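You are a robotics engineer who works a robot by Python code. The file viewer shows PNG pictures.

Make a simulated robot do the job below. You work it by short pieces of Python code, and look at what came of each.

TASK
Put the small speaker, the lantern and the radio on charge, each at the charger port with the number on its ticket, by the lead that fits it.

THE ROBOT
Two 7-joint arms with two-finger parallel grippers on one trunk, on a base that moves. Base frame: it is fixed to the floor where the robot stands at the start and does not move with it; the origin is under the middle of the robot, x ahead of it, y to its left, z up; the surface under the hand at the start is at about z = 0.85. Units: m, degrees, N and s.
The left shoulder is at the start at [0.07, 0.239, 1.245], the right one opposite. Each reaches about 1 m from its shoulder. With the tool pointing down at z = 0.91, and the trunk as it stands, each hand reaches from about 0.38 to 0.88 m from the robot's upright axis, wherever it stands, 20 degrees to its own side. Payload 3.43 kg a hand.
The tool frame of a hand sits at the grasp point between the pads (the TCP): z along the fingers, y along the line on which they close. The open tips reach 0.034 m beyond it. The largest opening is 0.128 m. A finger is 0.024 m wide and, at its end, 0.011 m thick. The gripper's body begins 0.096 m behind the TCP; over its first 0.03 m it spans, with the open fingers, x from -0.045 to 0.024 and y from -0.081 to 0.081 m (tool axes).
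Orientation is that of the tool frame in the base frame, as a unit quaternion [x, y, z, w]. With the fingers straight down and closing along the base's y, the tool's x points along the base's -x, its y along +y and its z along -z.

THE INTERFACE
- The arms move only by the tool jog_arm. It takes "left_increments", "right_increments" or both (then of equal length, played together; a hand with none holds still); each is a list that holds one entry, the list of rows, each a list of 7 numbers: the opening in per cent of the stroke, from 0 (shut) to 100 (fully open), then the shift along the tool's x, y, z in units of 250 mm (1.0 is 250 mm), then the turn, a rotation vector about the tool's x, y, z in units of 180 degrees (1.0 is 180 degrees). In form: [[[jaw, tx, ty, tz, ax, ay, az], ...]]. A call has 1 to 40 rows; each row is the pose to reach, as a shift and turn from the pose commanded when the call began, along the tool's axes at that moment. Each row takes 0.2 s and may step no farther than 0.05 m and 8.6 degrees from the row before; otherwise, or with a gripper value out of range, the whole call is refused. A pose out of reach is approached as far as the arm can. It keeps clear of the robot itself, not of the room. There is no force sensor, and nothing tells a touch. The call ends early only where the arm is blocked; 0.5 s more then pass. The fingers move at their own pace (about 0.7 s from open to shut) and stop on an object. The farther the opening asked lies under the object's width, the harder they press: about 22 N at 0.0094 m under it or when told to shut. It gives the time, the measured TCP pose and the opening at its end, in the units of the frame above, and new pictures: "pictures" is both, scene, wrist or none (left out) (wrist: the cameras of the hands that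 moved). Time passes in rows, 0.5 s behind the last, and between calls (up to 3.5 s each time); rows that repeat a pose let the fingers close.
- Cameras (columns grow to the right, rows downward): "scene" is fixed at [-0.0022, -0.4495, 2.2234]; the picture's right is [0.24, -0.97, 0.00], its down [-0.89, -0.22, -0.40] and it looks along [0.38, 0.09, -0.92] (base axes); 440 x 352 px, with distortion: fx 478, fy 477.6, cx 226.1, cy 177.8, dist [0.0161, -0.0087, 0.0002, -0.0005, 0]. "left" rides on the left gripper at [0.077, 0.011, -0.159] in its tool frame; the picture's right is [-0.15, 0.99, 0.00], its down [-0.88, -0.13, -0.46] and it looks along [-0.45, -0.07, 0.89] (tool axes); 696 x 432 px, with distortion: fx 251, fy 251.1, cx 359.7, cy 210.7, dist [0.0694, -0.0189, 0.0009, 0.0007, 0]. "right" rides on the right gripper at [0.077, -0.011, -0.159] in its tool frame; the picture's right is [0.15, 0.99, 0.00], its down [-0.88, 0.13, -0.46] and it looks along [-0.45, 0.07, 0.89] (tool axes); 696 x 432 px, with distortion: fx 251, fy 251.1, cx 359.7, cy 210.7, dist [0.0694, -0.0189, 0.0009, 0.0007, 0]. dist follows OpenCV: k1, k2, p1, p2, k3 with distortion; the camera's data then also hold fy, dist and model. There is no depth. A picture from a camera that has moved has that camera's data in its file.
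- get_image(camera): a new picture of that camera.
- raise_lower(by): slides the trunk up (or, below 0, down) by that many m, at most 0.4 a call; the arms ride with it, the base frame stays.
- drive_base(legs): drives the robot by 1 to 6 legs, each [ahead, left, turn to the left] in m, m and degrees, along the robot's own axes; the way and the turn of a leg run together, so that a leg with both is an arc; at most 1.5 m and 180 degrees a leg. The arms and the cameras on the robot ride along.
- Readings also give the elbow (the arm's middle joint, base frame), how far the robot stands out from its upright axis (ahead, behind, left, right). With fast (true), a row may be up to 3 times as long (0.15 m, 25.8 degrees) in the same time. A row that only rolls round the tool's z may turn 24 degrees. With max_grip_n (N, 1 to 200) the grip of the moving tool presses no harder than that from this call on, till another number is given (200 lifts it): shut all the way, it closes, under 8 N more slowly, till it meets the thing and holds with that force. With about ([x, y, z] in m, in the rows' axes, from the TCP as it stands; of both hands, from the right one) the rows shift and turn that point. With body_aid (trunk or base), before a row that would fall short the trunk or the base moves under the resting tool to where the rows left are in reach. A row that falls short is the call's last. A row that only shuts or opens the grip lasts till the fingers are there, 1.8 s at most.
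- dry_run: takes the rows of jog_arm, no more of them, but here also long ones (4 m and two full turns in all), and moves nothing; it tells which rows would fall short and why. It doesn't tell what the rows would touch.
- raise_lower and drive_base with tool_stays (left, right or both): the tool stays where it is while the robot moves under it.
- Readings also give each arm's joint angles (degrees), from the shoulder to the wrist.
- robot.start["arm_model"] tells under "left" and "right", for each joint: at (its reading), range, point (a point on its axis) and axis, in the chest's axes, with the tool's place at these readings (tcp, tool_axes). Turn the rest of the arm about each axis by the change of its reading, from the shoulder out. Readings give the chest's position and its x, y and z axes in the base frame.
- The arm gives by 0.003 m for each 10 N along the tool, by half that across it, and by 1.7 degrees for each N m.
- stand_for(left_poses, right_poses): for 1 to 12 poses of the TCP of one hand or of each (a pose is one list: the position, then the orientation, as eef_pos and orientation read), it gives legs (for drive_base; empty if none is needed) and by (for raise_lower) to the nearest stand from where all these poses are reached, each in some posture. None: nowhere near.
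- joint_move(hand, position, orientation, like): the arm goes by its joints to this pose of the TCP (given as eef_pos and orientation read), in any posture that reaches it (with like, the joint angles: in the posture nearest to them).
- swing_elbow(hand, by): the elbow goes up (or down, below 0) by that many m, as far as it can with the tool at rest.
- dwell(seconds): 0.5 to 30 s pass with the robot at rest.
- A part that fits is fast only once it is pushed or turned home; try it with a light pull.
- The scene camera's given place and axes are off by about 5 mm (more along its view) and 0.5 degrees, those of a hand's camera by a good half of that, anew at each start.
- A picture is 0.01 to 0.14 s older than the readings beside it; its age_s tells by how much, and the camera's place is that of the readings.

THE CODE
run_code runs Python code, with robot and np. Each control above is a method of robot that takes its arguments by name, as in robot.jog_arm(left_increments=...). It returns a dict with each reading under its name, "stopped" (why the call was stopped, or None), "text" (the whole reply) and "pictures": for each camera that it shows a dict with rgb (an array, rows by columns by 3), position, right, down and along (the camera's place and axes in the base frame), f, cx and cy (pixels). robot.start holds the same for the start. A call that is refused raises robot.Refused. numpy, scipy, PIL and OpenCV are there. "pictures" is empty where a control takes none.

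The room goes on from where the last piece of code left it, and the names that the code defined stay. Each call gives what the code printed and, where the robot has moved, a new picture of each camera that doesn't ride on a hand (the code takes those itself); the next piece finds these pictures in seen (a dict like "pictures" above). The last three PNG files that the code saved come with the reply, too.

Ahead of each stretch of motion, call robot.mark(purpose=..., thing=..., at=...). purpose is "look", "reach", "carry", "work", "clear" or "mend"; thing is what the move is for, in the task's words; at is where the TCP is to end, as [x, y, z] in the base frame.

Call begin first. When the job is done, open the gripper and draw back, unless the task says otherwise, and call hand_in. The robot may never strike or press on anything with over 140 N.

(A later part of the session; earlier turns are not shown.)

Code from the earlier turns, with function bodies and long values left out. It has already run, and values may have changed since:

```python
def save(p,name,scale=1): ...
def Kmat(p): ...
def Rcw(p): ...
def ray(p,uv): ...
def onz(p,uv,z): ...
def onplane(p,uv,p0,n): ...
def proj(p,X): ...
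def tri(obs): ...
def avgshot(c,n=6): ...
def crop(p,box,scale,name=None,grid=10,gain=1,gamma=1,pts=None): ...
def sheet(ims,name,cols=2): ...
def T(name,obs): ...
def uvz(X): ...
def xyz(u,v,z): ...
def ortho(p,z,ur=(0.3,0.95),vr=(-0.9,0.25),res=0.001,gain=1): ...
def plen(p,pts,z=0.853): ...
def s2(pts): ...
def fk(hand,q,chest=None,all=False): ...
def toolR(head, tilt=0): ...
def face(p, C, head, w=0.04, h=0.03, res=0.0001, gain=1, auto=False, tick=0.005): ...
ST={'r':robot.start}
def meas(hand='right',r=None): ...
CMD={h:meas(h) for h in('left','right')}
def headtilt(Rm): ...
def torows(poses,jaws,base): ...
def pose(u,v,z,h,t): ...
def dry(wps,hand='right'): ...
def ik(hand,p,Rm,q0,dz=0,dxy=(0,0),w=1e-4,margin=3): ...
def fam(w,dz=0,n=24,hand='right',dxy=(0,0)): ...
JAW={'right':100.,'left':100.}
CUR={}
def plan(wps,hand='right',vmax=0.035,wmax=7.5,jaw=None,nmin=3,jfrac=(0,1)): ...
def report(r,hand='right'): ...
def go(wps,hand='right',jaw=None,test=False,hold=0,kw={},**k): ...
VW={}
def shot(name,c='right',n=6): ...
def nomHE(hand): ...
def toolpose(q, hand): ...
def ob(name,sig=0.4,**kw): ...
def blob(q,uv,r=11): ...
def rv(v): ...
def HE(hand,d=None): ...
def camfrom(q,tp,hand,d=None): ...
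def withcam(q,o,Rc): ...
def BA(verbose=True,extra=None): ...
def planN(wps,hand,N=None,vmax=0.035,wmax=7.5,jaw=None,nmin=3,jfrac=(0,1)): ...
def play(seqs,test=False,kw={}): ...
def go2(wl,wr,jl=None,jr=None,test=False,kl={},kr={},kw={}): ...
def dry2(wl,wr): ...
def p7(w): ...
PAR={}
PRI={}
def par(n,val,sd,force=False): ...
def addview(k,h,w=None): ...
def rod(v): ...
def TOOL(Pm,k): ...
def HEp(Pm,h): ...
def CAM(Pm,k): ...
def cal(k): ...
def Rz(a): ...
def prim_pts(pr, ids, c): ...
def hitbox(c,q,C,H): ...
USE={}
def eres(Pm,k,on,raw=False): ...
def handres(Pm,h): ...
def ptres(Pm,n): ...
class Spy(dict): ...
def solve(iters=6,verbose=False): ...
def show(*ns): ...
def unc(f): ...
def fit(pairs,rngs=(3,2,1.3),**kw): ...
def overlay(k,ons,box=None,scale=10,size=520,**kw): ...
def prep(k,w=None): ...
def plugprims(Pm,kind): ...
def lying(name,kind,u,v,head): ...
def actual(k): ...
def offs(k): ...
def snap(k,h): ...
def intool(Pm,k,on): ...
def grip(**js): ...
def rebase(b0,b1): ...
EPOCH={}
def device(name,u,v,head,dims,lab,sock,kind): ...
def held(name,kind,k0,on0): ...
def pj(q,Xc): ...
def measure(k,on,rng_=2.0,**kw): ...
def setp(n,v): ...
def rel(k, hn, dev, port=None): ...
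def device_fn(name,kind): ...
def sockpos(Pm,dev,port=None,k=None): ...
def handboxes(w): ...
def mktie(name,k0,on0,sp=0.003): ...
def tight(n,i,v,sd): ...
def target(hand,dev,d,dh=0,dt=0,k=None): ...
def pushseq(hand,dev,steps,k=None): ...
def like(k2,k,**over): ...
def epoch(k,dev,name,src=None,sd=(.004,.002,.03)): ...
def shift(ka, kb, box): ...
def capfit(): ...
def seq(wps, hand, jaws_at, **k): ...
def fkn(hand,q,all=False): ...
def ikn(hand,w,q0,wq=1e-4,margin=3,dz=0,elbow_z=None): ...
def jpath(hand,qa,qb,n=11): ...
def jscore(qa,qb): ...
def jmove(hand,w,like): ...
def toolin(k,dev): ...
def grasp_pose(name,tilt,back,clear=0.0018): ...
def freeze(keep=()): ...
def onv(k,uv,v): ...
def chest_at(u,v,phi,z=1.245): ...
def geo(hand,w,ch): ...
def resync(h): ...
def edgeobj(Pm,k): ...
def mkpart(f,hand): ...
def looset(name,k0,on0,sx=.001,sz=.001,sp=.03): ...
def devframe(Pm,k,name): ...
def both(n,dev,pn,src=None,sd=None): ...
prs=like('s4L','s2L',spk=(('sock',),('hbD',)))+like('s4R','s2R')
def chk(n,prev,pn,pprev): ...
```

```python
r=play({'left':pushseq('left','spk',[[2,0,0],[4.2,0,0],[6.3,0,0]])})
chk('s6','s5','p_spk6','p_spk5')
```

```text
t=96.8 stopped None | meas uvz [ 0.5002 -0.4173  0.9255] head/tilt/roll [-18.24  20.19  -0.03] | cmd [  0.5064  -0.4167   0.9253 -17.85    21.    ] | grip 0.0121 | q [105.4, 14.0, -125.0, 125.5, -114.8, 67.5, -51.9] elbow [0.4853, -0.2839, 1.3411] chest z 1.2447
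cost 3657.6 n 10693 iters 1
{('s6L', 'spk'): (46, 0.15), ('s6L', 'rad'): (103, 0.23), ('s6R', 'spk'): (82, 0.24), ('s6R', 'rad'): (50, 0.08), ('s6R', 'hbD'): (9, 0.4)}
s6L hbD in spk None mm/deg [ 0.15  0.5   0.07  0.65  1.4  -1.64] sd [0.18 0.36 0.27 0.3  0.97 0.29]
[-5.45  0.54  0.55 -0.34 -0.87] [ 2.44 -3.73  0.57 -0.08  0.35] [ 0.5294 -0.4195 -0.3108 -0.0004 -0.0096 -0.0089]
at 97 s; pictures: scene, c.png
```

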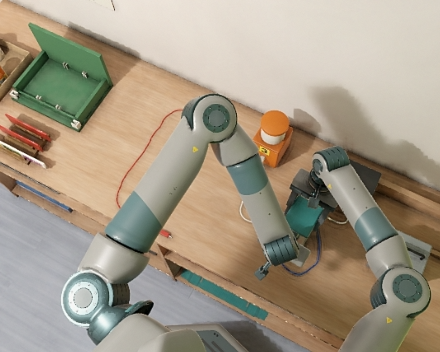

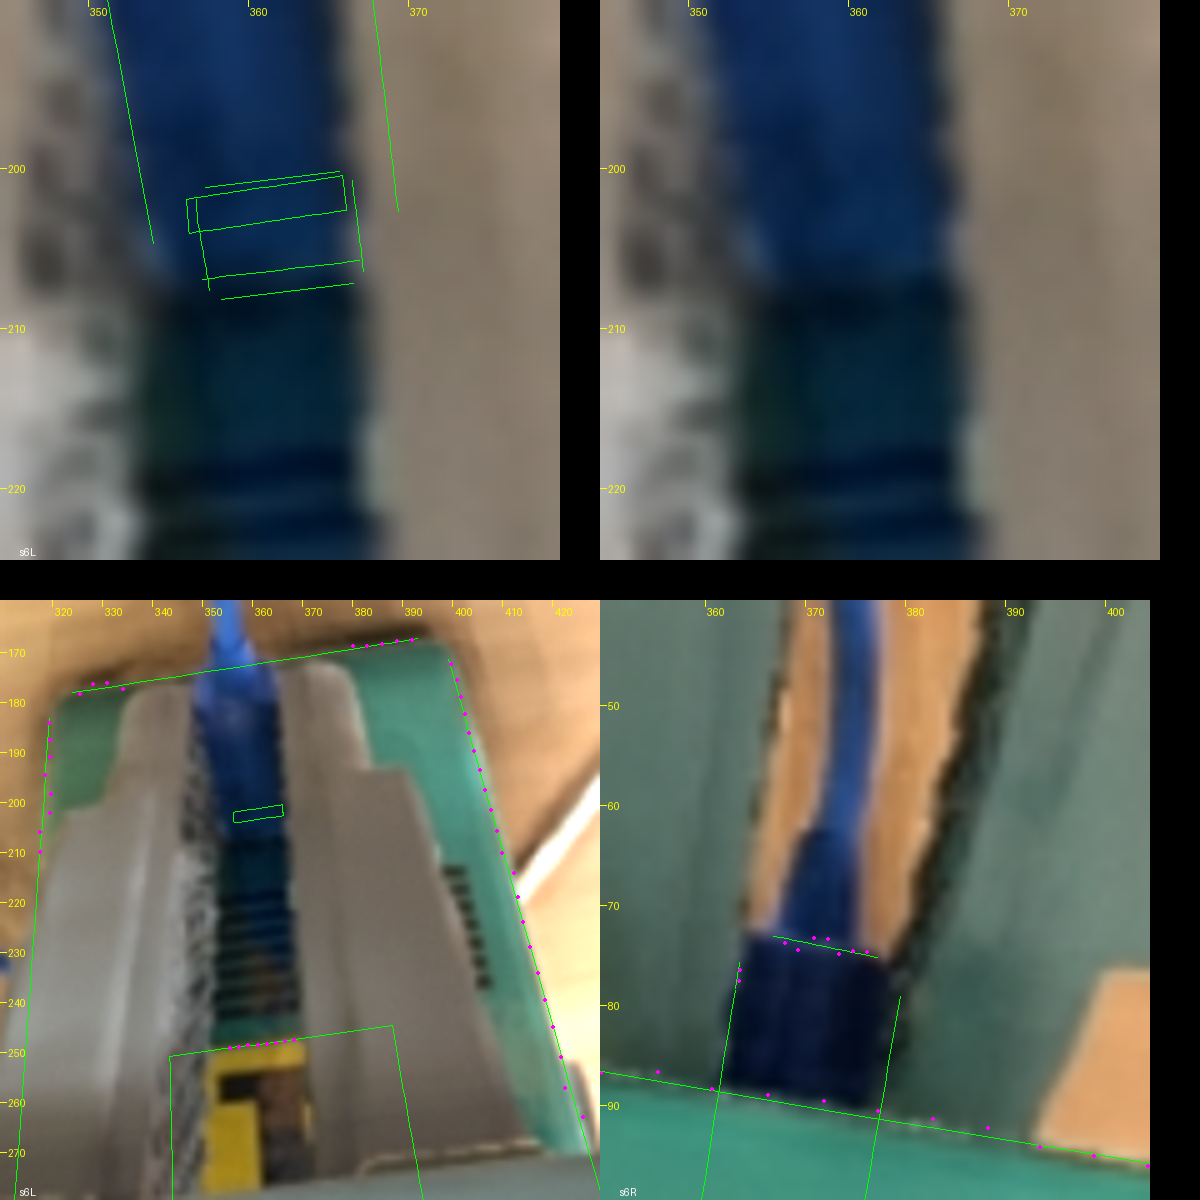

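```python
r=play({'left':pushseq('left','spk',[[1.2,0,0],[1.2,0,0],[-3,0.2,0],[-7.5,0.4,0],[-11,0.5,0]])})
chk('s7','s6','p_spk7','p_spk2')
```

```text
t=98.1 stopped None | meas uvz [ 0.4973 -0.4156  0.9255] head/tilt/roll [-18.03  21.23  -0.02] | cmd [  0.4955  -0.4155   0.9253 -17.85    21.    ] | grip 0.0121 | q [105.1, 13.6, -125.0, 126.8, -116.6, 69.0, -49.5] elbow [0.4838, -0.2876, 1.3372] chest z 1.246
cost 3795.9 n 10985 iters 1
{('s7L', 'spk'): (50, 0.25), ('s7L', 'rad'): (105, 0.19), ('s7R', 'spk'): (81, 0.25), ('s7R', 'rad'): (47, 0.08), ('s7R', 'hbD'): (9, 0.2)}
s7L hbD in spk None mm/deg [ 0.14  0.63 -0.11  0.53 -0.04 -1.63] sd [0.18 0.36 0.27 0.3  0.96 0.29]
[ 1.28  0.25 -0.18 -0.2   0.25] [-1.01 -2.77  0.1   0.05 -0.21] [ 0.5255 -0.4186 -0.3088 -0.0004 -0.0091 -0.0041]
at 98 s; pictures: scene, c.png
```

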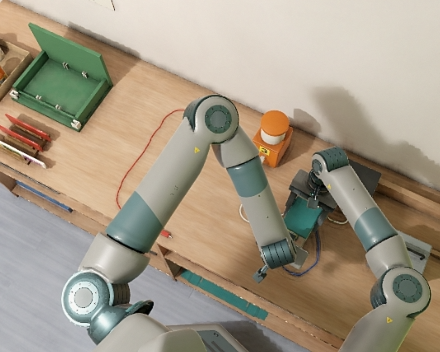

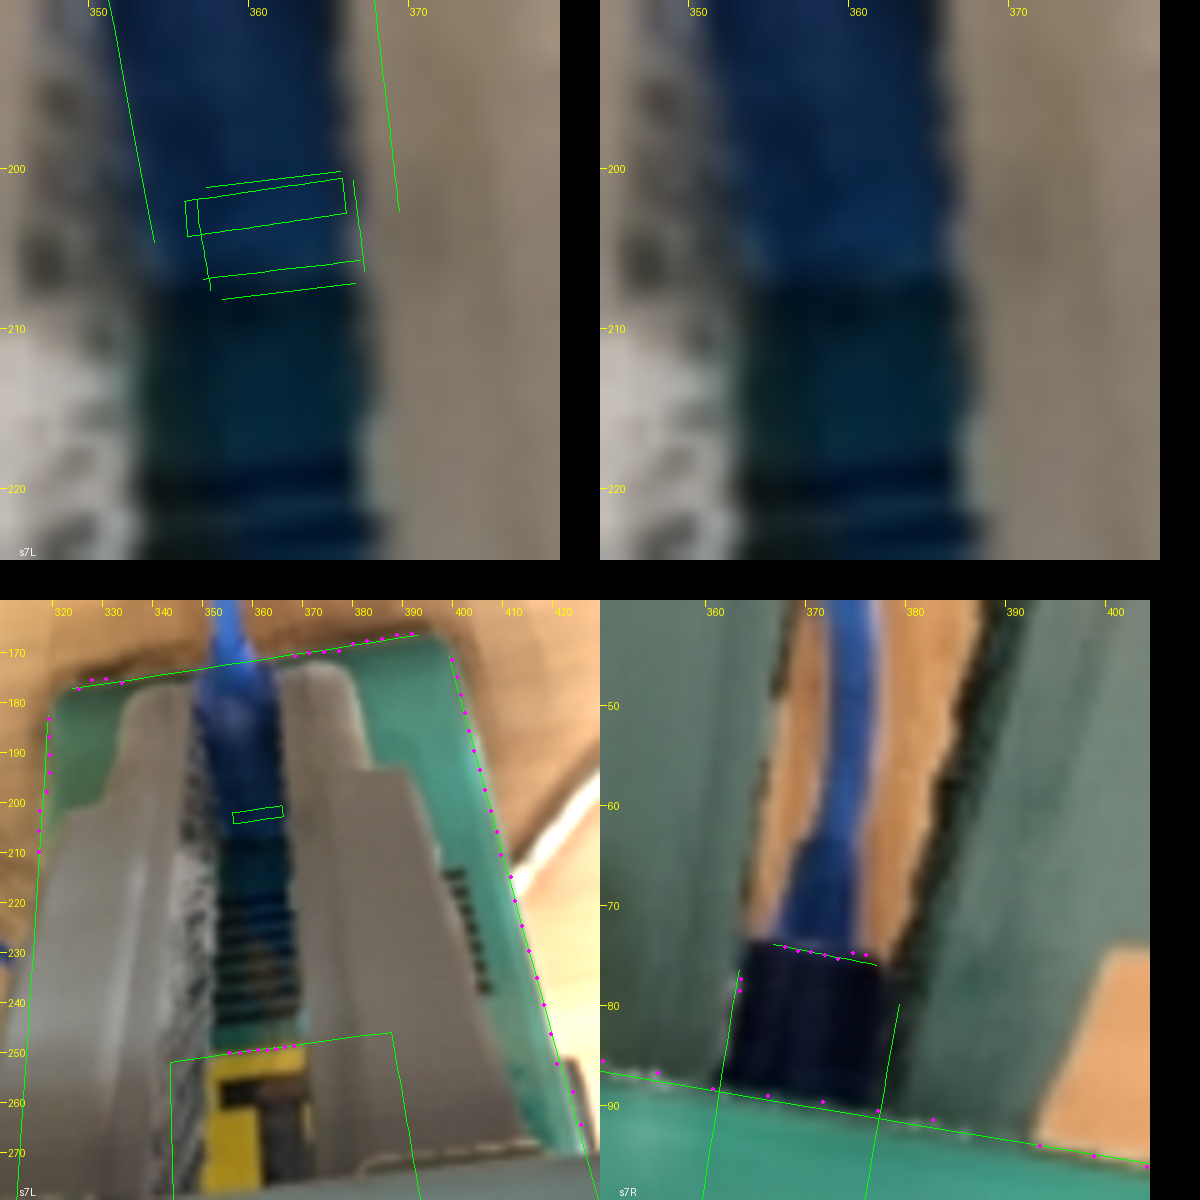

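```python
snap('S11','scene')
ortho(cal('S11'),0.853,(0.3,0.95),(-0.9,0.25),0.001).save('a.png')
ql=np.array(ST['r']['left_joint angles']); qf=ql.copy(); qf[4]+=180; qf[5]*=-1; qf[6]+=180
gA=grasp_pose('rA',15,0.0272); gA[3]-=360 if gA[3]>180 else 0
gD=grasp_pose('rD',22,0.0272); gD[3]-=360 if gD[3]>180 else 0
print(gA,gD,PAR['dJ'])
P={'rA':gA,'mid':(0.44,-0.3,0.95,-50,15),'front':(0.42,-0.5,0.95,-13,15),'port2':(0.678,-0.5004,0.926,-13.3,15),'rD':gD,'rad':(0.54,-0.67,0.925,-12.8,22)}
for n,w in P.items():
    print(n,np.round(geo('left',w,ST['r']),3))
    for ez in(1.15,1.25,1.35):
        q,e=ikn('left',w,qf if n not in('rA','rD') else qf-[0,0,0,0,0,0,120],elbow_z=ez); print('   ',ez,np.round(q),round(e,4),np.round(uvz(fkn('left',q,True)[2][3]),2))
```

```text
[   0.7863   -0.0691    0.8869 -103.426    15.    ] [   0.3812   -0.0688    0.887  -103.9454   22.    ] [0.0301 0.0129 0.0121 0.0134 0.0035 0.0035]
rA [ 0.686 47.802 -0.227]
    1.15 [ 69.  51. -72.  64.  92. -79. -66.] 0.0 [0.47 0.11 1.15]
    1.25 [  94.   49. -123.   64.  123.  -59.  -72.] 0.0 [0.49 0.09 1.25]
    1.35 [ 103.   44. -144.   64.  141.  -52.  -80.] 0.0001 [0.5  0.06 1.29]
mid [ 0.307 39.345 -0.548]
    1.15 [ 73.  43. -84. 141.  66. -92.  74.] 0.0143 [0.5  0.05 1.15]
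    1.25 [  92.   42. -107.  141.   67.  -76.   81.] 0.0144 [0.52 0.04 1.25]
    1.35 [ 110.   34. -129.  141.   65.  -59.   90.] 0.0144 [ 0.52 -0.    1.35]
front [ 0.446  2.849 -0.549]
    1.15 [  77.    7.  -89.  120.   66. -105.  125.] 0.0 [ 0.53 -0.21  1.15]
    1.25 [  92.    6. -103.  120.   73.  -88.  132.] 0.0 [ 0.54 -0.23  1.25]
    1.35 [ 106.    0. -117.  120.   79.  -69.  136.] 0.0 [ 0.52 -0.26  1.35]
port2 [ 0.625  8.619 -0.526]
    1.15 [ 77.  13. -83.  81.  61. -90.  83.] 0.0 [ 0.54 -0.17  1.15]
    1.25 [  92.   11. -108.   81.   79.  -72.   89.] 0.0 [ 0.55 -0.18  1.25]
    1.35 [ 107.    2. -135.   81.  101.  -50.   89.] 0.0 [ 0.52 -0.24  1.35]
rD [ 0.329 89.859 -0.303]
    1.15 [ 116.   98. -144.  141.   77.  -57.  -33.] 0.0002 [0.2  0.29 1.2 ]
    1.25 [ 48.  95. -82. 141.  76. -47. -30.] 0.0 [0.23 0.29 1.25]
    1.35 [-27. 110. -20. 141.  68. -25. -18.] 0.0 [0.31 0.24 1.35]
rad [  0.643 -14.685  -0.558]
    1.15 [ 77. -10. -89.  77.  55. -95. 102.] 0.0 [ 0.49 -0.34  1.15]
    1.25 [  92.  -13. -110.   77.   75.  -77.  110.] 0.0 [ 0.49 -0.35  1.25]
    1.35 [ 106.  -20. -129.   77.   94.  -59.  112.] 0.0001 [ 0.45 -0.39  1.33]
at 98 s; pictures: a.png
```

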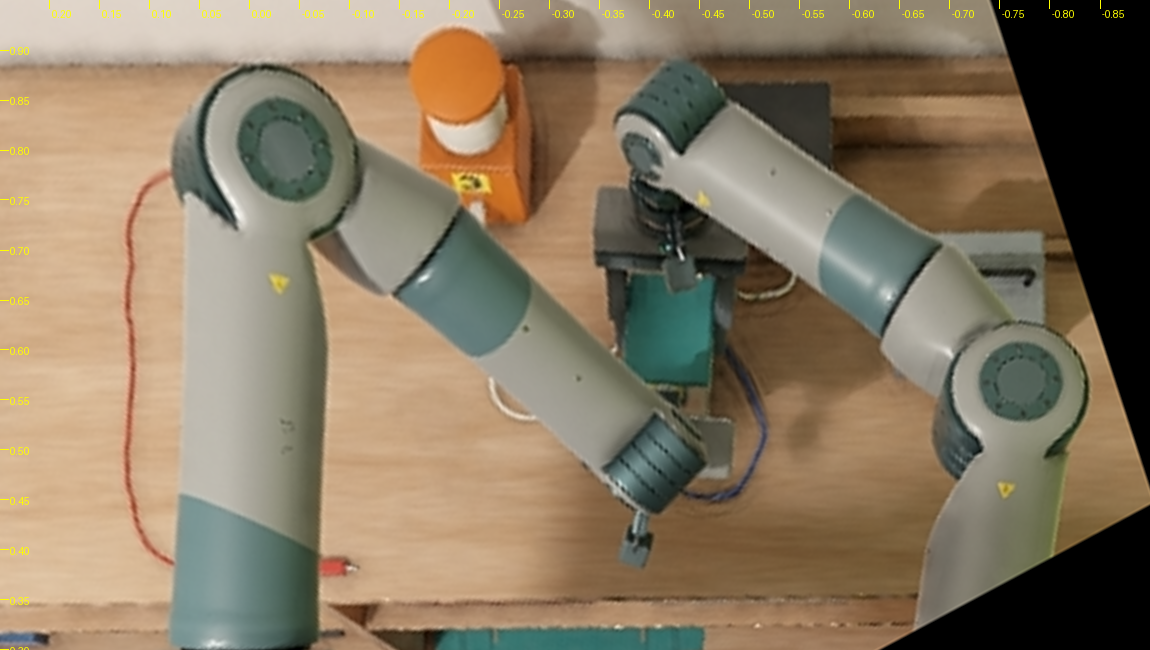

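```python
w0=(0.462,-0.408,1.02,-17.85,21)
q0,e=ikn('left',w0,ql,elbow_z=1.40); print(np.round(q0),e,geo('left',w0,ST['r']))
wv=(0.786,-0.045,0.985,-103.4,15)
for ez in(1.25,1.33):
    q1,e=ikn('left',wv,[94,49,-123,64,123,-59,-72],elbow_z=ez); print(np.round(q1),e); jpath('left',q0,q1)
wv2=(0.62,-0.05,1.03,-90,15)
q1,e=ikn('left',wv2,[94,49,-110,94,90,-69,-30],elbow_z=1.3); print(np.round(q1),e); jpath('left',q0,q1)
for w in[(0.615,-0.42,1.04,-17.85,-10),(0.66,-0.56,1.10,-15,-5),(0.69,-0.72,1.12,-13,0),(0.72,-0.72,1.10,-13,0),(0.69,-0.675,0.92,-13,0),(0.685,-0.675,0.92,-13,-10)]: print(w,np.round(geo('right',w,ST['r']),3))
```

```text
[ 114.   16. -116.  133. -104.   73.  -51.] 2.0069821401753447e-08 (np.float64(0.3737873992534431), np.float64(16.586055823732718), np.float64(-0.5560906436971684))
[  92.   55. -100.   66.  108.  -77.  -67.] 4.634677652259035e-08
  0.0 tcp [ 0.462 -0.408  1.02 ] htr [-18.  21.   0.] wrist [ 0.38 -0.4   1.24] elbow [ 0.52 -0.14  1.4 ]
  0.1 tcp [ 0.414 -0.431  1.012] htr [-2. -4. -5.] wrist [ 0.43 -0.41  1.25] elbow [ 0.53 -0.11  1.38]
  0.2 tcp [ 0.398 -0.487  1.048] htr [ 20. -30.  -8.] wrist [ 0.48 -0.4   1.25] elbow [ 0.53 -0.09  1.37]
  0.3 tcp [ 0.444 -0.547  1.111] htr [ 45. -53.  -4.] wrist [ 0.53 -0.38  1.25] elbow [ 0.53 -0.06  1.35]
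  0.4 tcp [ 0.554 -0.574  1.175] htr [ 70. -70.   8.] wrist [ 0.59 -0.35  1.26] elbow [ 0.53 -0.03  1.33]
  0.5 tcp [ 0.701 -0.539  1.208] htr [ 97. -79.  24.] wrist [ 0.64 -0.32  1.25] elbow [ 0.53 -0.    1.32]
  0.6 tcp [ 0.834 -0.441  1.195] htr [128. -76.  40.] wrist [ 0.68 -0.27  1.25] elbow [0.52 0.02 1.3 ]
  0.7 tcp [ 0.911 -0.308  1.139] htr [172. -59.  49.] wrist [ 0.72 -0.21  1.24] elbow [0.51 0.05 1.29]
  0.8 tcp [ 0.916 -0.18   1.066] htr [-144.  -23.   42.] wrist [ 0.76 -0.14  1.23] elbow [0.5  0.08 1.27]
  0.9 tcp [ 0.863 -0.09   1.006] htr [-117.    2.   22.] wrist [ 0.78 -0.06  1.22] elbow [0.48 0.1  1.26]
  1.0 tcp [ 0.786 -0.045  0.985] htr [-103.   15.    0.] wrist [0.79 0.02 1.21] elbow [0.47 0.13 1.25]
[ 111.   49. -139.   66.  134.  -63.  -76.] 4.292992599529503e-08
  0.0 tcp [ 0.462 -0.408  1.02 ] htr [-18.  21.   0.] wrist [ 0.38 -0.4   1.24] elbow [ 0.52 -0.14  1.4 ]
  0.1 tcp [ 0.419 -0.403  1.002] htr [-1. -3.  0.] wrist [ 0.43 -0.4   1.24] elbow [ 0.53 -0.12  1.39]
  0.2 tcp [ 0.401 -0.442  1.021] htr [ 20. -25.   1.] wrist [ 0.49 -0.39  1.23] elbow [ 0.53 -0.09  1.39]
  0.3 tcp [ 0.443 -0.499  1.061] htr [ 45. -43.   6.] wrist [ 0.54 -0.37  1.23] elbow [ 0.53 -0.07  1.38]
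  0.4 tcp [ 0.548 -0.531  1.1  ] htr [ 72. -57.  14.] wrist [ 0.59 -0.34  1.23] elbow [ 0.52 -0.04  1.38]
  0.5 tcp [ 0.688 -0.504  1.12 ] htr [102. -63.  25.] wrist [ 0.64 -0.3   1.23] elbow [ 0.52 -0.02  1.37]
  0.6 tcp [ 0.814 -0.412  1.109] htr [136. -59.  35.] wrist [ 0.69 -0.25  1.22] elbow [0.51 0.01 1.36]
  0.7 tcp [ 0.885 -0.283  1.073] htr [175. -44.  38.] wrist [ 0.73 -0.19  1.22] elbow [0.51 0.03 1.35]
  0.8 tcp [ 0.889 -0.16   1.026] htr [-148.  -20.   32.] wrist [ 0.76 -0.13  1.22] elbow [0.5  0.05 1.35]
  0.9 tcp [ 0.844 -0.077  0.99 ] htr [-121.   -0.   18.] wrist [ 0.78 -0.06  1.21] elbow [0.49 0.08 1.34]
  1.0 tcp [ 0.786 -0.045  0.985] htr [-103.   15.    0.] wrist [0.79 0.02 1.21] elbow [0.48 0.1  1.33]
[ 120.   74. -125.  109.  103.  -69.  -31.] 6.753492135770182e-08
  0.0 tcp [ 0.462 -0.408  1.02 ] htr [-18.  21.   0.] wrist [ 0.38 -0.4   1.24] elbow [ 0.52 -0.14  1.4 ]
  0.1 tcp [ 0.409 -0.395  1.014] htr [ 0. -2. -3.] wrist [ 0.42 -0.38  1.25] elbow [ 0.52 -0.1   1.4 ]
  0.2 tcp [ 0.375 -0.419  1.045] htr [ 22. -25.  -1.] wrist [ 0.45 -0.36  1.26] elbow [ 0.52 -0.05  1.4 ]
  0.3 tcp [ 0.388 -0.459  1.1  ] htr [ 46. -45.   6.] wrist [ 0.49 -0.32  1.27] elbow [ 0.51 -0.01  1.39]
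  0.4 tcp [ 0.455 -0.485  1.16 ] htr [ 69. -61.  19.] wrist [ 0.52 -0.29  1.27] elbow [0.5  0.03 1.39]
  0.5 tcp [ 0.561 -0.469  1.201] htr [ 94. -71.  36.] wrist [ 0.55 -0.25  1.28] elbow [0.48 0.07 1.38]
  0.6 tcp [ 0.668 -0.402  1.208] htr [127. -71.  53.] wrist [ 0.57 -0.2   1.28] elbow [0.46 0.11 1.36]
  0.7 tcp [ 0.74  -0.298  1.176] htr [-179.  -47.   61.] wrist [ 0.59 -0.15  1.28] elbow [0.44 0.14 1.35]
  0.8 tcp [ 0.753 -0.187  1.119] htr [-129.    5.   49.] wrist [ 0.6  -0.1   1.28] elbow [0.41 0.18 1.34]
  0.9 tcp [ 0.706 -0.1    1.062] htr [-104.   15.   26.] wrist [ 0.61 -0.05  1.27] elbow [0.38 0.21 1.32]
  1.0 tcp [ 0.62 -0.05  1.03] htr [-90.  15.   0.] wrist [0.61 0.01 1.26] elbow [0.35 0.23 1.3 ]
(0.615, -0.42, 1.04, -17.85, -10) [ 0.675 -4.149 -0.67 ]
(0.66, -0.56, 1.1, -15, -5) [ 0.684  6.589 -0.746]
(0.69, -0.72, 1.12, -13, 0) [ 0.708 16.169 -0.811]
(0.72, -0.72, 1.1, -13, 0) [ 0.734 10.684 -0.775]
(0.69, -0.675, 0.92, -13, 0) [ 0.698 14.037 -0.797]
(0.685, -0.675, 0.92, -13, -10) [ 0.734  7.099 -0.75 ]
at 98 s; pictures: none, as the robot has not moved
```

```python
def grasp_rev(name,t,tipback=0.0184,clear=0.0018):
    w=grasp_pose(name,t,tipback+0.034*np.sin(np.radians(t)),clear); w[3]=(w[3]+180)%360; w[4]=-t; return w
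gA=grasp_rev('rA',18); print(gA, unc(lambda Pm:Pm['p_rA']))
preA=gA+[0,0.004,0.016,0,0]
WL=[(0.478,-0.414,0.972,-17.85,21),(0.50,-0.31,1.0,5,11),(0.66,-0.115,0.99,50,-8),(0.77,-0.058,0.945,74,-17),tuple(preA)]
WR=[(0.615,-0.423,1.03,-17.85,-14),(0.655,-0.55,1.09,-15,-6),(0.705,-0.715,1.11,-13,0)]
for w in WL: print(np.round(geo('left',w,ST['r']),3))
for w in WR: print(np.round(geo('right',w,ST['r']),3))
go2(WL,WR,jl=26,jr=16,test=True)
CARRY=[tuple(gA),(0.775,-0.068,0.925,76.6,-18),(0.62,-0.10,0.935,76.6,-18),(0.49,-0.24,0.94,80,-18),(0.44,-0.40,0.945,105,-18),(0.47,-0.505,0.95,145,-18),(0.56,-0.515,0.95,166.7,-18),(0.655,-0.501,0.926,166.7,-18)]
for w in CARRY: print(np.round(geo('left',w,ST['r']),3))
def drylong(hand,wps):
    rows=torows([pose(*w) for w in wps],[JAW[hand]]*len(wps),CMD[hand]); d=robot.dry_run(**{hand+'_increments':[rows]}); print(d['text'])
drylong('left',WL+CARRY)
q=ql
for w in WL+CARRY:
    q,e=ikn('left',w,q); print(np.round(q),round(e,4))
```

```text
[  0.7863  -0.0674   0.887   76.574  -18.    ] (array([ 0.7866, -0.0963,  4.4781]), array([0., 0., 0.]))
[ 0.393 17.159 -0.558]
[ 0.388 32.648 -0.55 ]
[ 0.554 56.619 -0.364]
[ 0.669 52.314 -0.231]
[ 0.687 49.201 -0.216]
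[ 0.69  -5.487 -0.66 ]
[ 0.683  5.948 -0.742]
[ 0.72  13.394 -0.793]
20 rows: every row is in reach
[ 0.689 48.451 -0.216]
[ 0.672 51.245 -0.232]
[ 0.514 66.496 -0.339]
[ 0.373 57.435 -0.481]
[ 0.358 28.467 -0.557]
[ 0.453  8.505 -0.557]
[ 0.536  7.124 -0.557]
[ 0.599  9.258 -0.538]
left hand would fall short: row 12, 13 (row 12: the arm would meet the other arm; short by 0.039 m and 10.0 degrees; the last pose is in reach with the trunk moved by -0.35 m; with body_aid the robot looks for a place from which the rows are in reach)
[ 107.   15. -119.  130. -110.   74.  -51.] 0.0
[ 112.   32. -119.  131.  -96.   72.  -50.] 0.0
[ 107.   59. -118.   98.  -75.   72.  -67.] 0.0
[  96.   55. -114.   69.  -63.   67.  -71.] 0.0
[  91.   52. -113.   63.  -61.   64.  -73.] 0.0
[  89.   51. -113.   63.  -61.   62.  -73.] 0.0
[  94.   54. -114.   68.  -62.   64.  -69.] 0.0
[  99.   69. -116.  107.  -79.   59.  -43.] 0.0
[  95.   60. -112.  133. -101.   58.    3.] 0.0
[  92.   31. -107.  136. -117.   69.   64.] 0.0
[  89.   12. -101.  119. -114.   84.  103.] 0.0
[  89.   11. -100.  102. -111.   86.  109.] 0.0
[  87.   13. -101.   88. -111.   80.   94.] 0.0
at 98 s; pictures: scene
```

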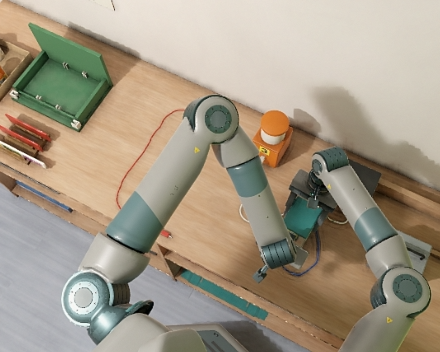

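```python
robot.mark(purpose='clear',thing='small speaker and its blue plug',at=[float(x) for x in xyz(*CUR['left'][:3])])
grip(left=26,right=88)
robot.mark(purpose='reach',thing='red lead, charger end',at=[float(x) for x in xyz(*preA[:3])])
r=go2(WL,WR,jl=26,jr=16,kr=dict(jfrac=(0.5,0.9)))
if r:
    snap('r1L','left'); snap('r1R','right'); save(VW['r1L'],'a.png',2); save(VW['r1R'],'b.png',2)
```

```text
t=98.8 stopped None | meas uvz [ 0.4947 -0.4144  0.9244] head/tilt/roll [-18.05  21.14  -0.14] | cmd [  0.4955  -0.4155   0.9253 -17.85    21.    ] | grip 0.0329 | q [105.0, 13.5, -125.0, 126.9, -116.8, 69.0, -49.3] elbow [0.4841, -0.2891, 1.3375] chest z 1.246
t=98.8 stopped None | meas uvz [ 0.5938 -0.4229  0.9483] head/tilt/roll [-17.66 -15.03   0.22] | cmd [  0.5951  -0.4196   0.948  -17.85   -15.    ] | grip 0.1129 | q [85.7, 0.5, -93.7, 67.7, -80.2, 92.9, -123.5] elbow [0.2446, -0.7549, 1.2114] chest z 1.246
t=103.4 stopped None | meas uvz [ 0.7867 -0.0647  0.9034] head/tilt/roll [ 76.36 -18.11  -0.12] | cmd [  0.7863  -0.0634   0.903   76.574  -18.    ] | grip 0.0329 | q [92.2, 52.5, -115.6, 64.5, -59.6, 62.5, -73.2] elbow [0.4893, -0.0096, 1.2451] chest z 1.2468
t=103.4 stopped None | meas uvz [ 0.7039 -0.7181  1.109 ] head/tilt/roll [-13.33   0.09   0.24] | cmd [  0.705  -0.715   1.11  -13.      0.   ] | grip 0.0206 | q [97.9, 19.0, -89.2, 53.5, -86.0, 96.8, -160.6] elbow [0.1691, -0.8693, 1.3061] chest z 1.2468
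at 103 s; pictures: scene, a.png, b.png
```

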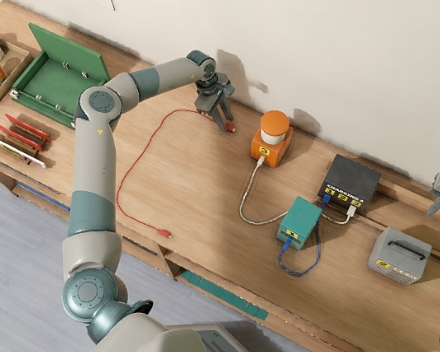

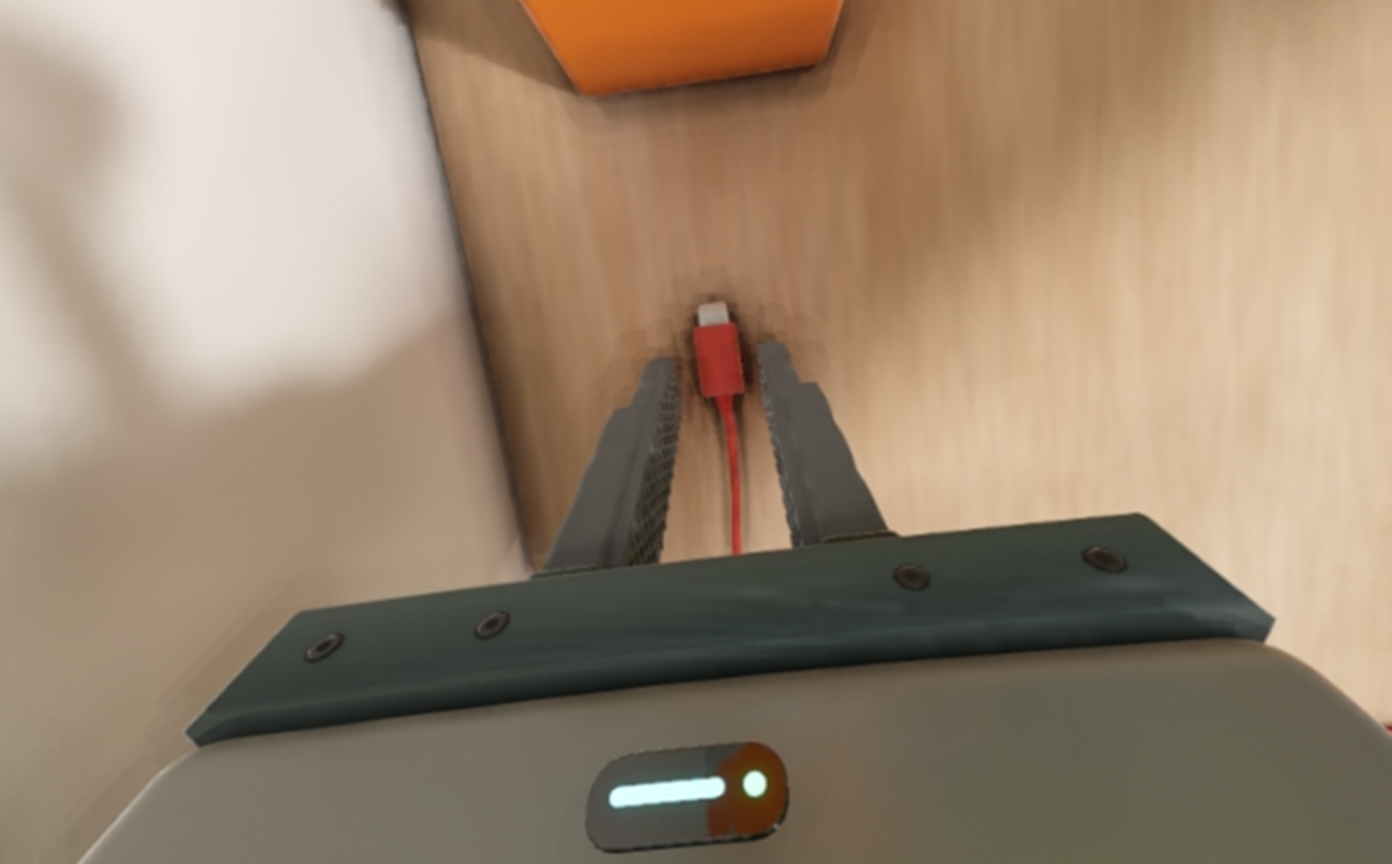

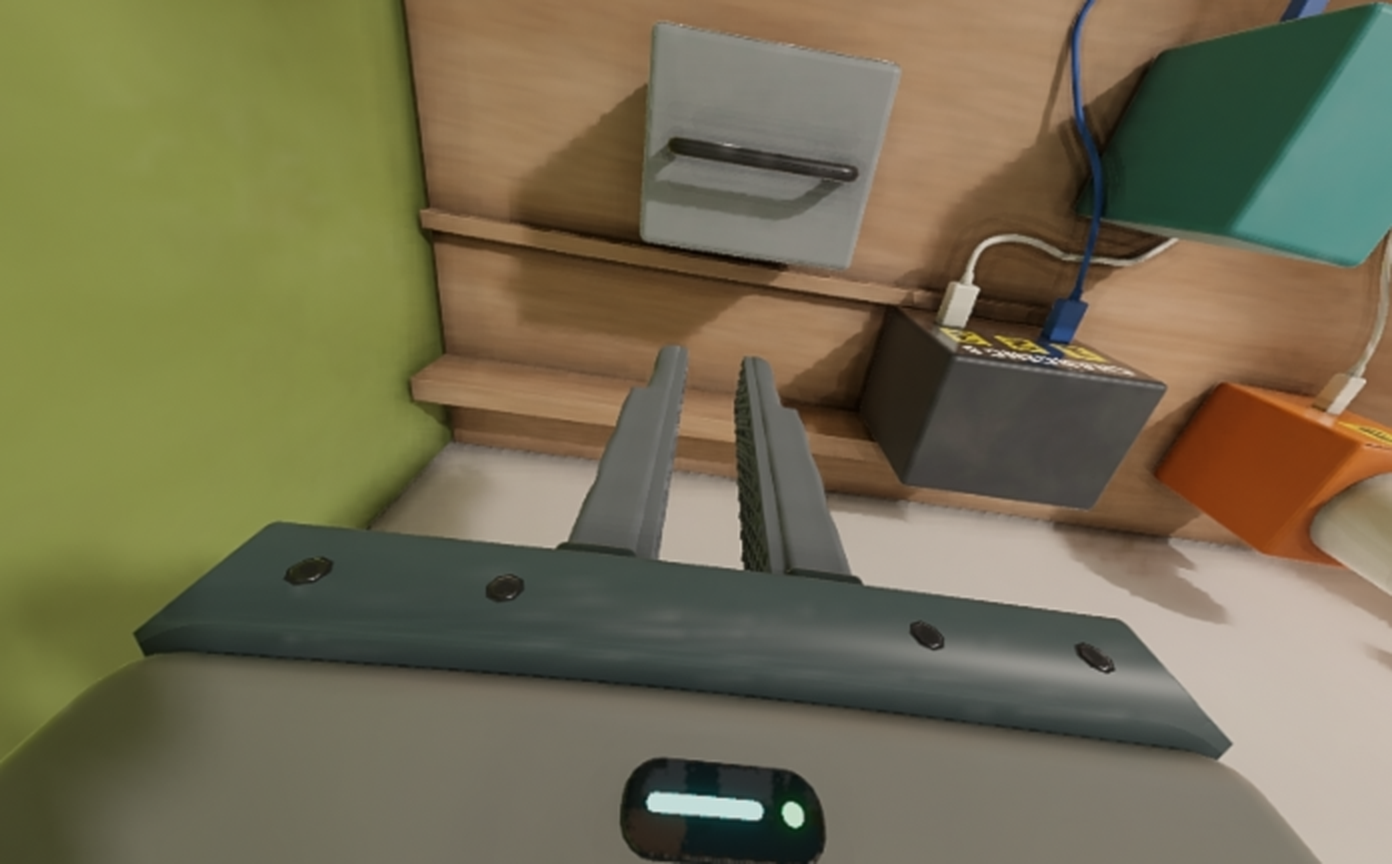

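```python
USE['r1L','rA']=((),()); USE['r1L','lan']=(('sock','lab'),()); EPOCH['r1L','lan']='p_lanF'
USE['r1R','rad']=(('sock','lab'),()); USE['r1R','spk']=(('sock','lab'),()); USE['r1R','chg']=((('body',6),('body',7),'sock1','sock3'),()); EPOCH['r1R','chg']='p_chg4'
par('p_spkF',PAR['p_spk7'][:3],[.003,.003,.02]); EPOCH['r1R','spk']='p_spkF'
print({k:v for k,v in EPOCH.items() if k[1] in('lan','chg')})
fit([('r1L','rA'),('r1L','lan'),('r1R','rad'),('r1R','spk'),('r1R','chg')])
for n in['p_rA','p_spkF','p_chg4','p_lanF','dp_r1L','dp_r1R']: print(n,np.round(PAR[n],4))
print(np.round(offs('r1L')*[1e3,1e3,1e3,1,1],2),np.round(offs('r1R')*[1e3,1e3,1e3,1,1],2))
sheet([overlay('r1L',['rA'],(330,140,390,210),9),overlay('r1L',['lan'],(250,0,430,60),4),overlay('r1R',['chg'],(420,130,600,265),5,gain=1.5),overlay('r1R',['rad','spk'],(310,0,696,150),2)],'c.png')
```

```text
{('i3L', 'lan'): 'p_lan3', ('i4L', 'lan'): 'p_lan4', ('S4', 'lan'): 'p_lan4', ('i5R', 'chg'): 'p_chgi5R', ('i6R', 'chg'): 'p_chgi6R', ('i7R', 'chg'): 'p_chgi7R', ('i8R', 'chg'): 'p_chgi8R', ('j1R', 'lan'): 'p_lan5', ('j1L', 'lan'): 'p_lan5', ('j1R', 'chg'): 'p_chgi8R', ('j1L', 'chg'): 'p_chgi8R', ('j2R', 'lan'): 'p_lan6', ('j2L', 'lan'): 'p_lan6', ('j2R', 'chg'): 'p_chgi8R', ('j2L', 'chg'): 'p_chgi8R', ('j3R', 'lan'): 'p_lan7', ('j3L', 'lan'): 'p_lan7', ('j3R', 'chg'): 'p_chgi8R', ('j3L', 'chg'): 'p_chgi8R', ('j4R', 'lan'): 'p_lan8', ('j4L', 'lan'): 'p_lan8', ('j4R', 'chg'): 'p_chgi8R', ('j4L', 'chg'): 'p_chgi8R', ('m1R', 'chg'): 'p_chg2', ('j0R', 'chg'): 'p_chg2', ('m1R', 'lan'): 'p_lanF', ('m2R', 'chg'): 'p_chg2', ('m2R', 'lan'): 'p_lanF', ('m3R', 'chg'): 'p_chg2', ('m3R', 'lan'): 'p_lanF', ('m4R', 'chg'): 'p_chg2', ('m4R', 'lan'): 'p_lanF', ('m5R', 'chg'): 'p_chg3', ('m5R', 'lan'): 'p_lanF', ('m6R', 'chg'): 'p_chg4',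 ('m6R', 'lan'): 'p_lanF', ('n1L', 'chg'): 'p_chg4', ('n0R', 'chg'): 'p_chg4', ('r1L', 'lan'): 'p_lanF', ('r1R', 'chg'): 'p_chg4'}
cost 3999.5 n 11528 iters 1
{('r1L', 'rA'): (72, 0.23), ('r1L', 'lan'): (42, 0.1), ('r1R', 'rad'): (95, 0.14), ('r1R', 'spk'): (94, 0.18), ('r1R', 'chg'): (240, 0.17)}
p_rA [ 0.7867 -0.0964  4.476 ]
p_spkF [ 0.5249 -0.4177 -0.3033]
p_chg4 [ 0.7059 -0.5001 -0.2333]
p_lanF [ 0.7285 -0.2339 -0.2687]
dp_r1L [ 0.0003 -0.0007 -0.0008 -0.0001 -0.0002  0.0016]
dp_r1R [-0.0009  0.0004 -0.      0.0005 -0.0011  0.0012]
[ 0.11 -0.63 -0.38 -0.05 -0.09] [-1.74 -3.28 -1.64 -0.17  0.12]
at 103 s; pictures: c.png
```

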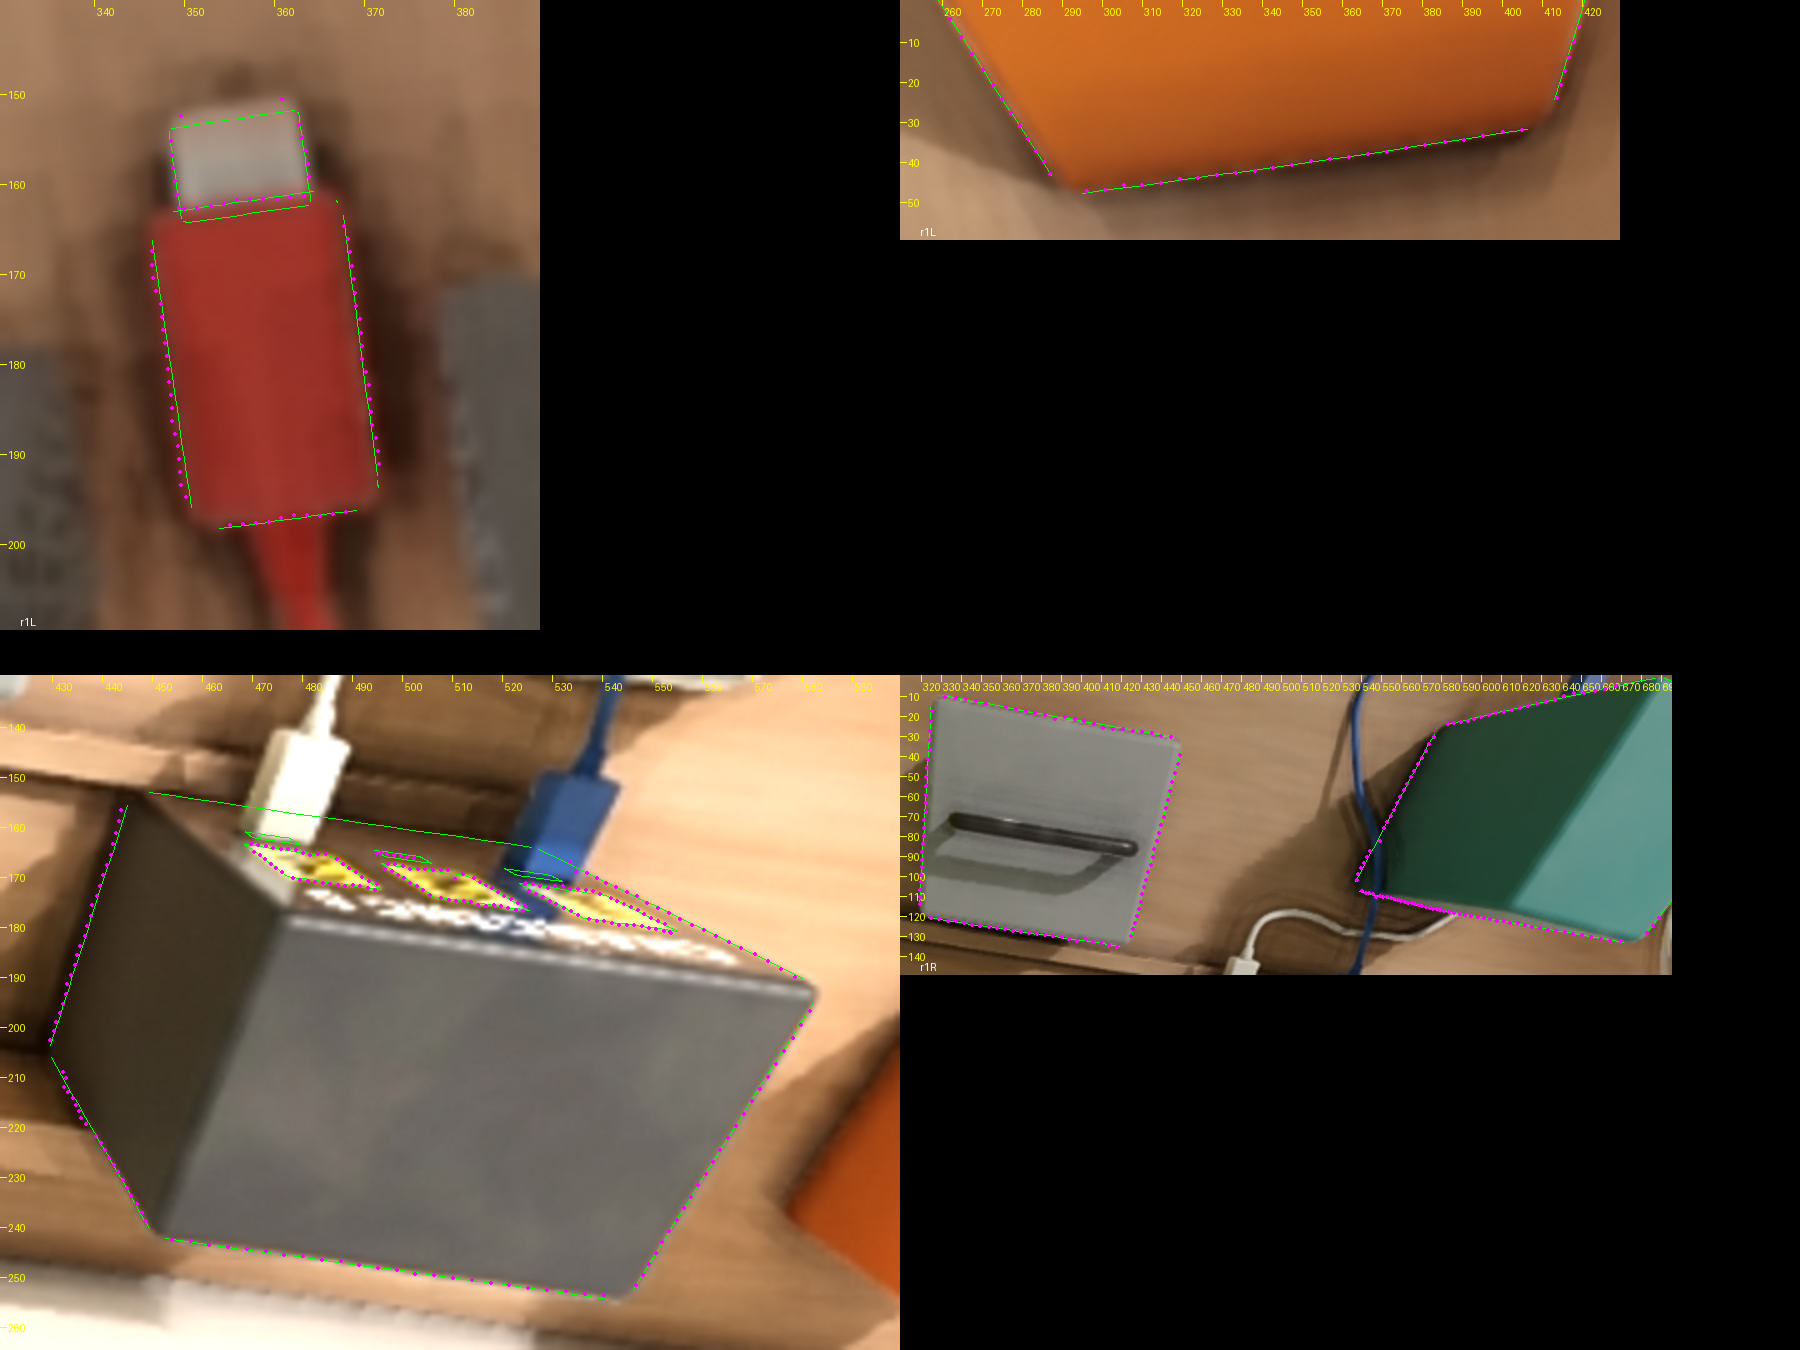

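```python
print(PRI['dA'],PRI['dJ'],PRI['dC'])
PAR['dA'][3]=0.009; m,sd=PRI['dA']; m[3]=0.009; sd[3]=0.001
gA=grasp_rev('rA',18)
w=gA+[0,0.0005,0.0002,0,0]
robot.mark(purpose='reach',thing='red lead, charger end',at=[float(x) for x in xyz(*w[:3])])
r=go([tuple(w)],'left')
snap('r2L','left'); prs=like('r2L','r1L'); EPOCH['r2L','lan']='p_lanF'
fit(prs+[('r1L','rA')])
print(np.round(PAR['dA'],4),np.round(PAR['p_rA'],4),np.round(offs('r2L')*[1e3,1e3,1e3,1,1],2),np.round(actual('r2L'),4),np.round(grasp_rev('rA',18),4),np.round(intool(PAR,'r2L','rA')*1e3,2),np.round(PAR['dp_r2L'],4))
sheet([overlay('r2L',['rA'],(325,135,395,215),9),overlay('r2L',['lan'],(250,0,430,60),4)],'c.png')
```

```text
(array([0.03  , 0.018 , 0.012 , 0.01  , 0.012 , 0.0045]), array([0.0003, 0.002 , 0.0001, 0.003 , 0.001 , 0.0005])) (array([0.03  , 0.012 , 0.012 , 0.014 , 0.0035, 0.0035]), array([0.0003, 0.002 , 0.0001, 0.002 , 0.    , 0.    ])) (array([0.03  , 0.013 , 0.012 , 0.007 , 0.0083, 0.0026]), array([0.0003, 0.002 , 0.0001, 0.002 , 0.001 , 0.0005]))
t=104.6 stopped None | meas uvz [ 0.7872 -0.0674  0.8866] head/tilt/roll [ 76.46 -18.01  -0.17] | cmd [  0.7864  -0.067    0.8872  76.4573 -18.    ] | grip 0.0329 | q [91.2, 51.5, -117.2, 63.5, -58.1, 60.6, -74.4] elbow [0.4908, -0.0198, 1.2394] chest z 1.2471
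cost 4063.4 n 11650 iters 1
{('r2L', 'rA'): (81, 0.21), ('r2L', 'lan'): (35, 0.11), ('r1L', 'rA'): (78, 0.2)}
[0.0303 0.0182 0.0119 0.0079 0.0124 0.0044] [ 0.7867 -0.0964  4.4733] [ 0.61  0.47 -1.86  0.05 -0.  ] [  0.7871  -0.0665   0.8853  76.5069 -18.004   -0.1486] [  0.7865  -0.0675   0.8871  76.3017 -18.    ] [19.1   0.7  37.89] [ 0.0004 -0.     -0.0012 -0.     -0.0001  0.0015]
at 105 s; pictures: scene, c.png
```

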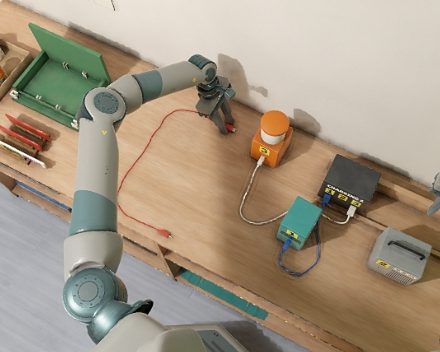

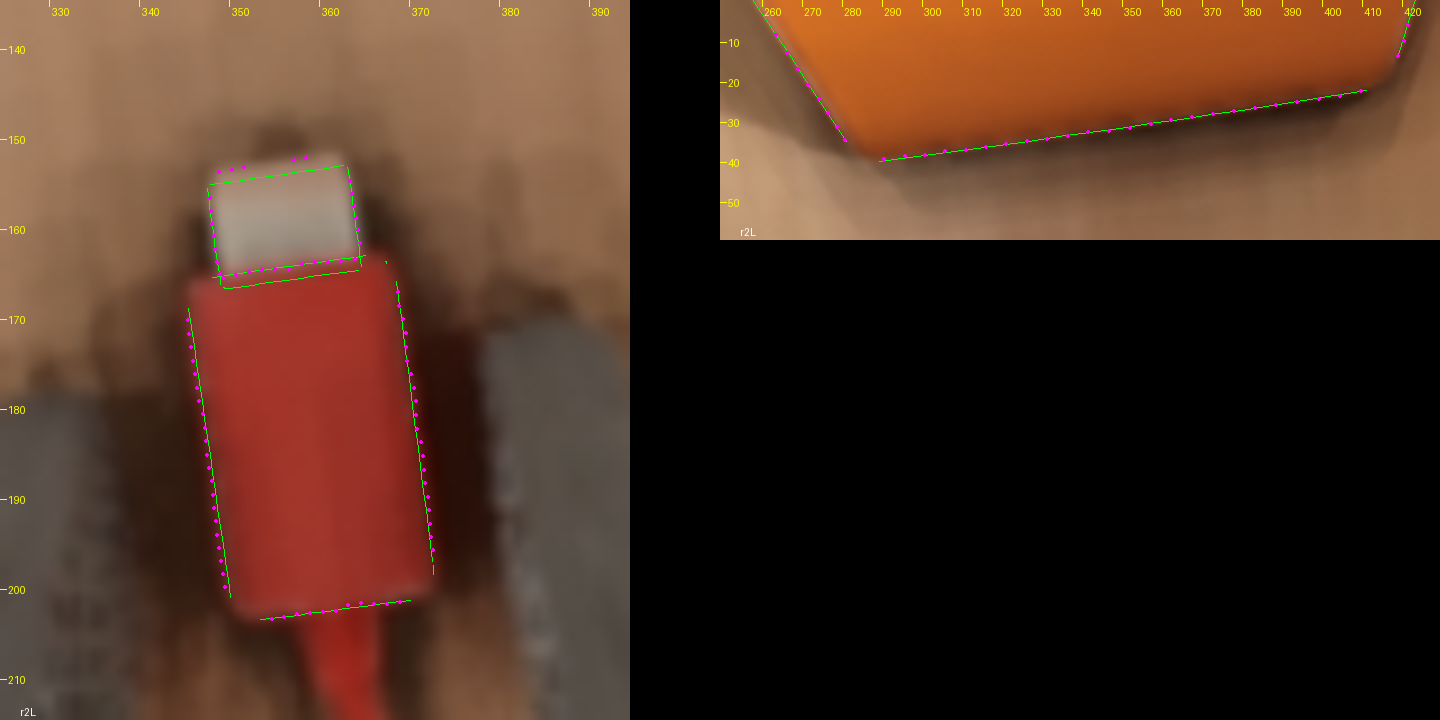

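```python
grip(left=0)
snap('r3L','left')
print({k[3:]:np.round(v[:3]*1e3,1).tolist() for k,v in PAR.items() if k.startswith('dp_')})
for box in[(450,40,640,200),(270,0,430,70),(100,40,260,200),(348,150,370,200)]: print(box,shift('r2L','r3L',box))
sheet([crop(VW['r2L'],(325,135,395,215),9),crop(VW['r3L'],(325,135,395,215),9)],'c.png')
```

```text
t=105.8 stopped None | meas uvz [ 0.7869 -0.0678  0.8869] head/tilt/roll [ 76.43 -18.02  -0.01] | cmd [  0.7864  -0.067    0.8872  76.4573 -18.    ] | grip 0.017 | q [91.2, 51.5, -117.2, 63.5, -58.0, 60.6, -74.3] elbow [0.4908, -0.0198, 1.2394] chest z 1.2471
{'R0': [1.3, 0.7, -0.5], 'wA1': [-0.2, -0.1, 0.0], 'L0': [0.0, 0.6, 0.3], 'wA2': [0.1, -0.0, 0.1], 'wD1': [-0.3, -0.6, -0.1], 'wA3': [0.5, 0.6, -0.1], 'wD2': [-0.5, 0.3, -0.5], 'wA4': [0.0, 0.0, 0.0], 'wD3': [0.0, 0.0, 0.0], 'c1R': [0.3, 0.4, 1.1], 'c1L': [-0.6, -0.0, 1.2], 'c2R': [0.2, 0.8, 0.4], 'c2L': [-0.0, -0.3, 0.6], 'i1R': [0.1, -0.1, -0.7], 'i1L': [0.2, -1.3, -0.1], 'i2R': [0.1, -0.4, -0.9], 'i2L': [0.0, -1.4, 0.3], 'i3R': [0.0, 0.0, 0.0], 'i3L': [0.0, 0.0, 0.0], 'i4R': [0.0, 0.0, 0.0], 'i4L': [0.0, 0.0, 0.0], 'i5R': [0.0, 0.0, 0.0], 'i6R': [0.0, 0.0, 0.0], 'i7R': [0.0, 0.0, 0.0], 'i8R': [0.0, 0.0, 0.0], 'j0R': [-0.4, 0.5, 0.3], 'j1R': [0.3, 0.1, 0.3], 'j1L': [-0.3, -0.9, 0.2], 'j2R': [0.0, 0.0, 0.0], 'j2L': [0.0, 0.0, 0.0], 'j3R': [0.0, 0.0, 0.0], 'j3L': [0.0, 0.0, 0.0], 'j4R': [0.0, 0.0, 0.0], 'j4L': [0.0, 0.0, 0.0], 'bA1': [0.2, 0.9, -0.2], 'k1L': [0.0, 0.0, 0.0], 'bA2': [0.0, 0.0, 0.0], 'm1R': [-0.0, 1.1, 1.1], 'm2R': [-0.6, 0.4, 0.3], 'm3R': [0.0, 0.0, 0.0], 'm4R': [0.0, 0.0, 0.0], 'm5R': [0.0, 0.0, 0.0], 'm6R': [0.0, 0.0, 0.0], 'n0R': [1.0, -0.8, 0.8], 'n1L': [-0.2, 0.0, -0.9], 'bD1': [-1.1, -0.2, 0.2], 'bD2v': [-0.5, -0.5, 0.6], 'bD3v': [0.0, 0.0, 0.0], 's1L':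 [0.2, -0.1, 0.5], 's1R': [-0.4, 0.6, -0.3], 's2L': [0.1, -0.2, -0.4], 's2R': [-0.3, 1.0, -0.5], 's3L': [0.1, -0.7, -0.4], 's3R': [-0.3, 0.7, -0.2], 's4L': [-0.2, -0.1, -0.5], 's4R': [-0.1, 1.0, -0.2], 's5L': [-0.2, -1.1, -0.3], 's5R': [0.7, 0.4, 0.2], 's6L': [0.5, -0.3, -0.4], 's6R': [0.5, -0.1, 0.3], 's7L': [-0.9, -0.2, -0.2], 's7R': [0.4, 0.3, 0.6], 'r1L': [0.3, -0.7, -1.0], 'r1R': [-0.9, 0.5, -0.0], 'r2L': [0.4, -0.0, -1.2], 'r3L': [0.0, 0.0, 0.0]}
(450, 40, 640, 200) (array([-0.99,  0.71], dtype=float32), 1.0)
(270, 0, 430, 70) (array([-0.29,  0.81], dtype=float32), 0.99)
(100, 40, 260, 200) (array([-0.06,  0.77], dtype=float32), 0.992)
(348, 150, 370, 200) (array([-1.19,  0.17], dtype=float32), 0.933)
at 106 s; pictures: scene, c.png
```

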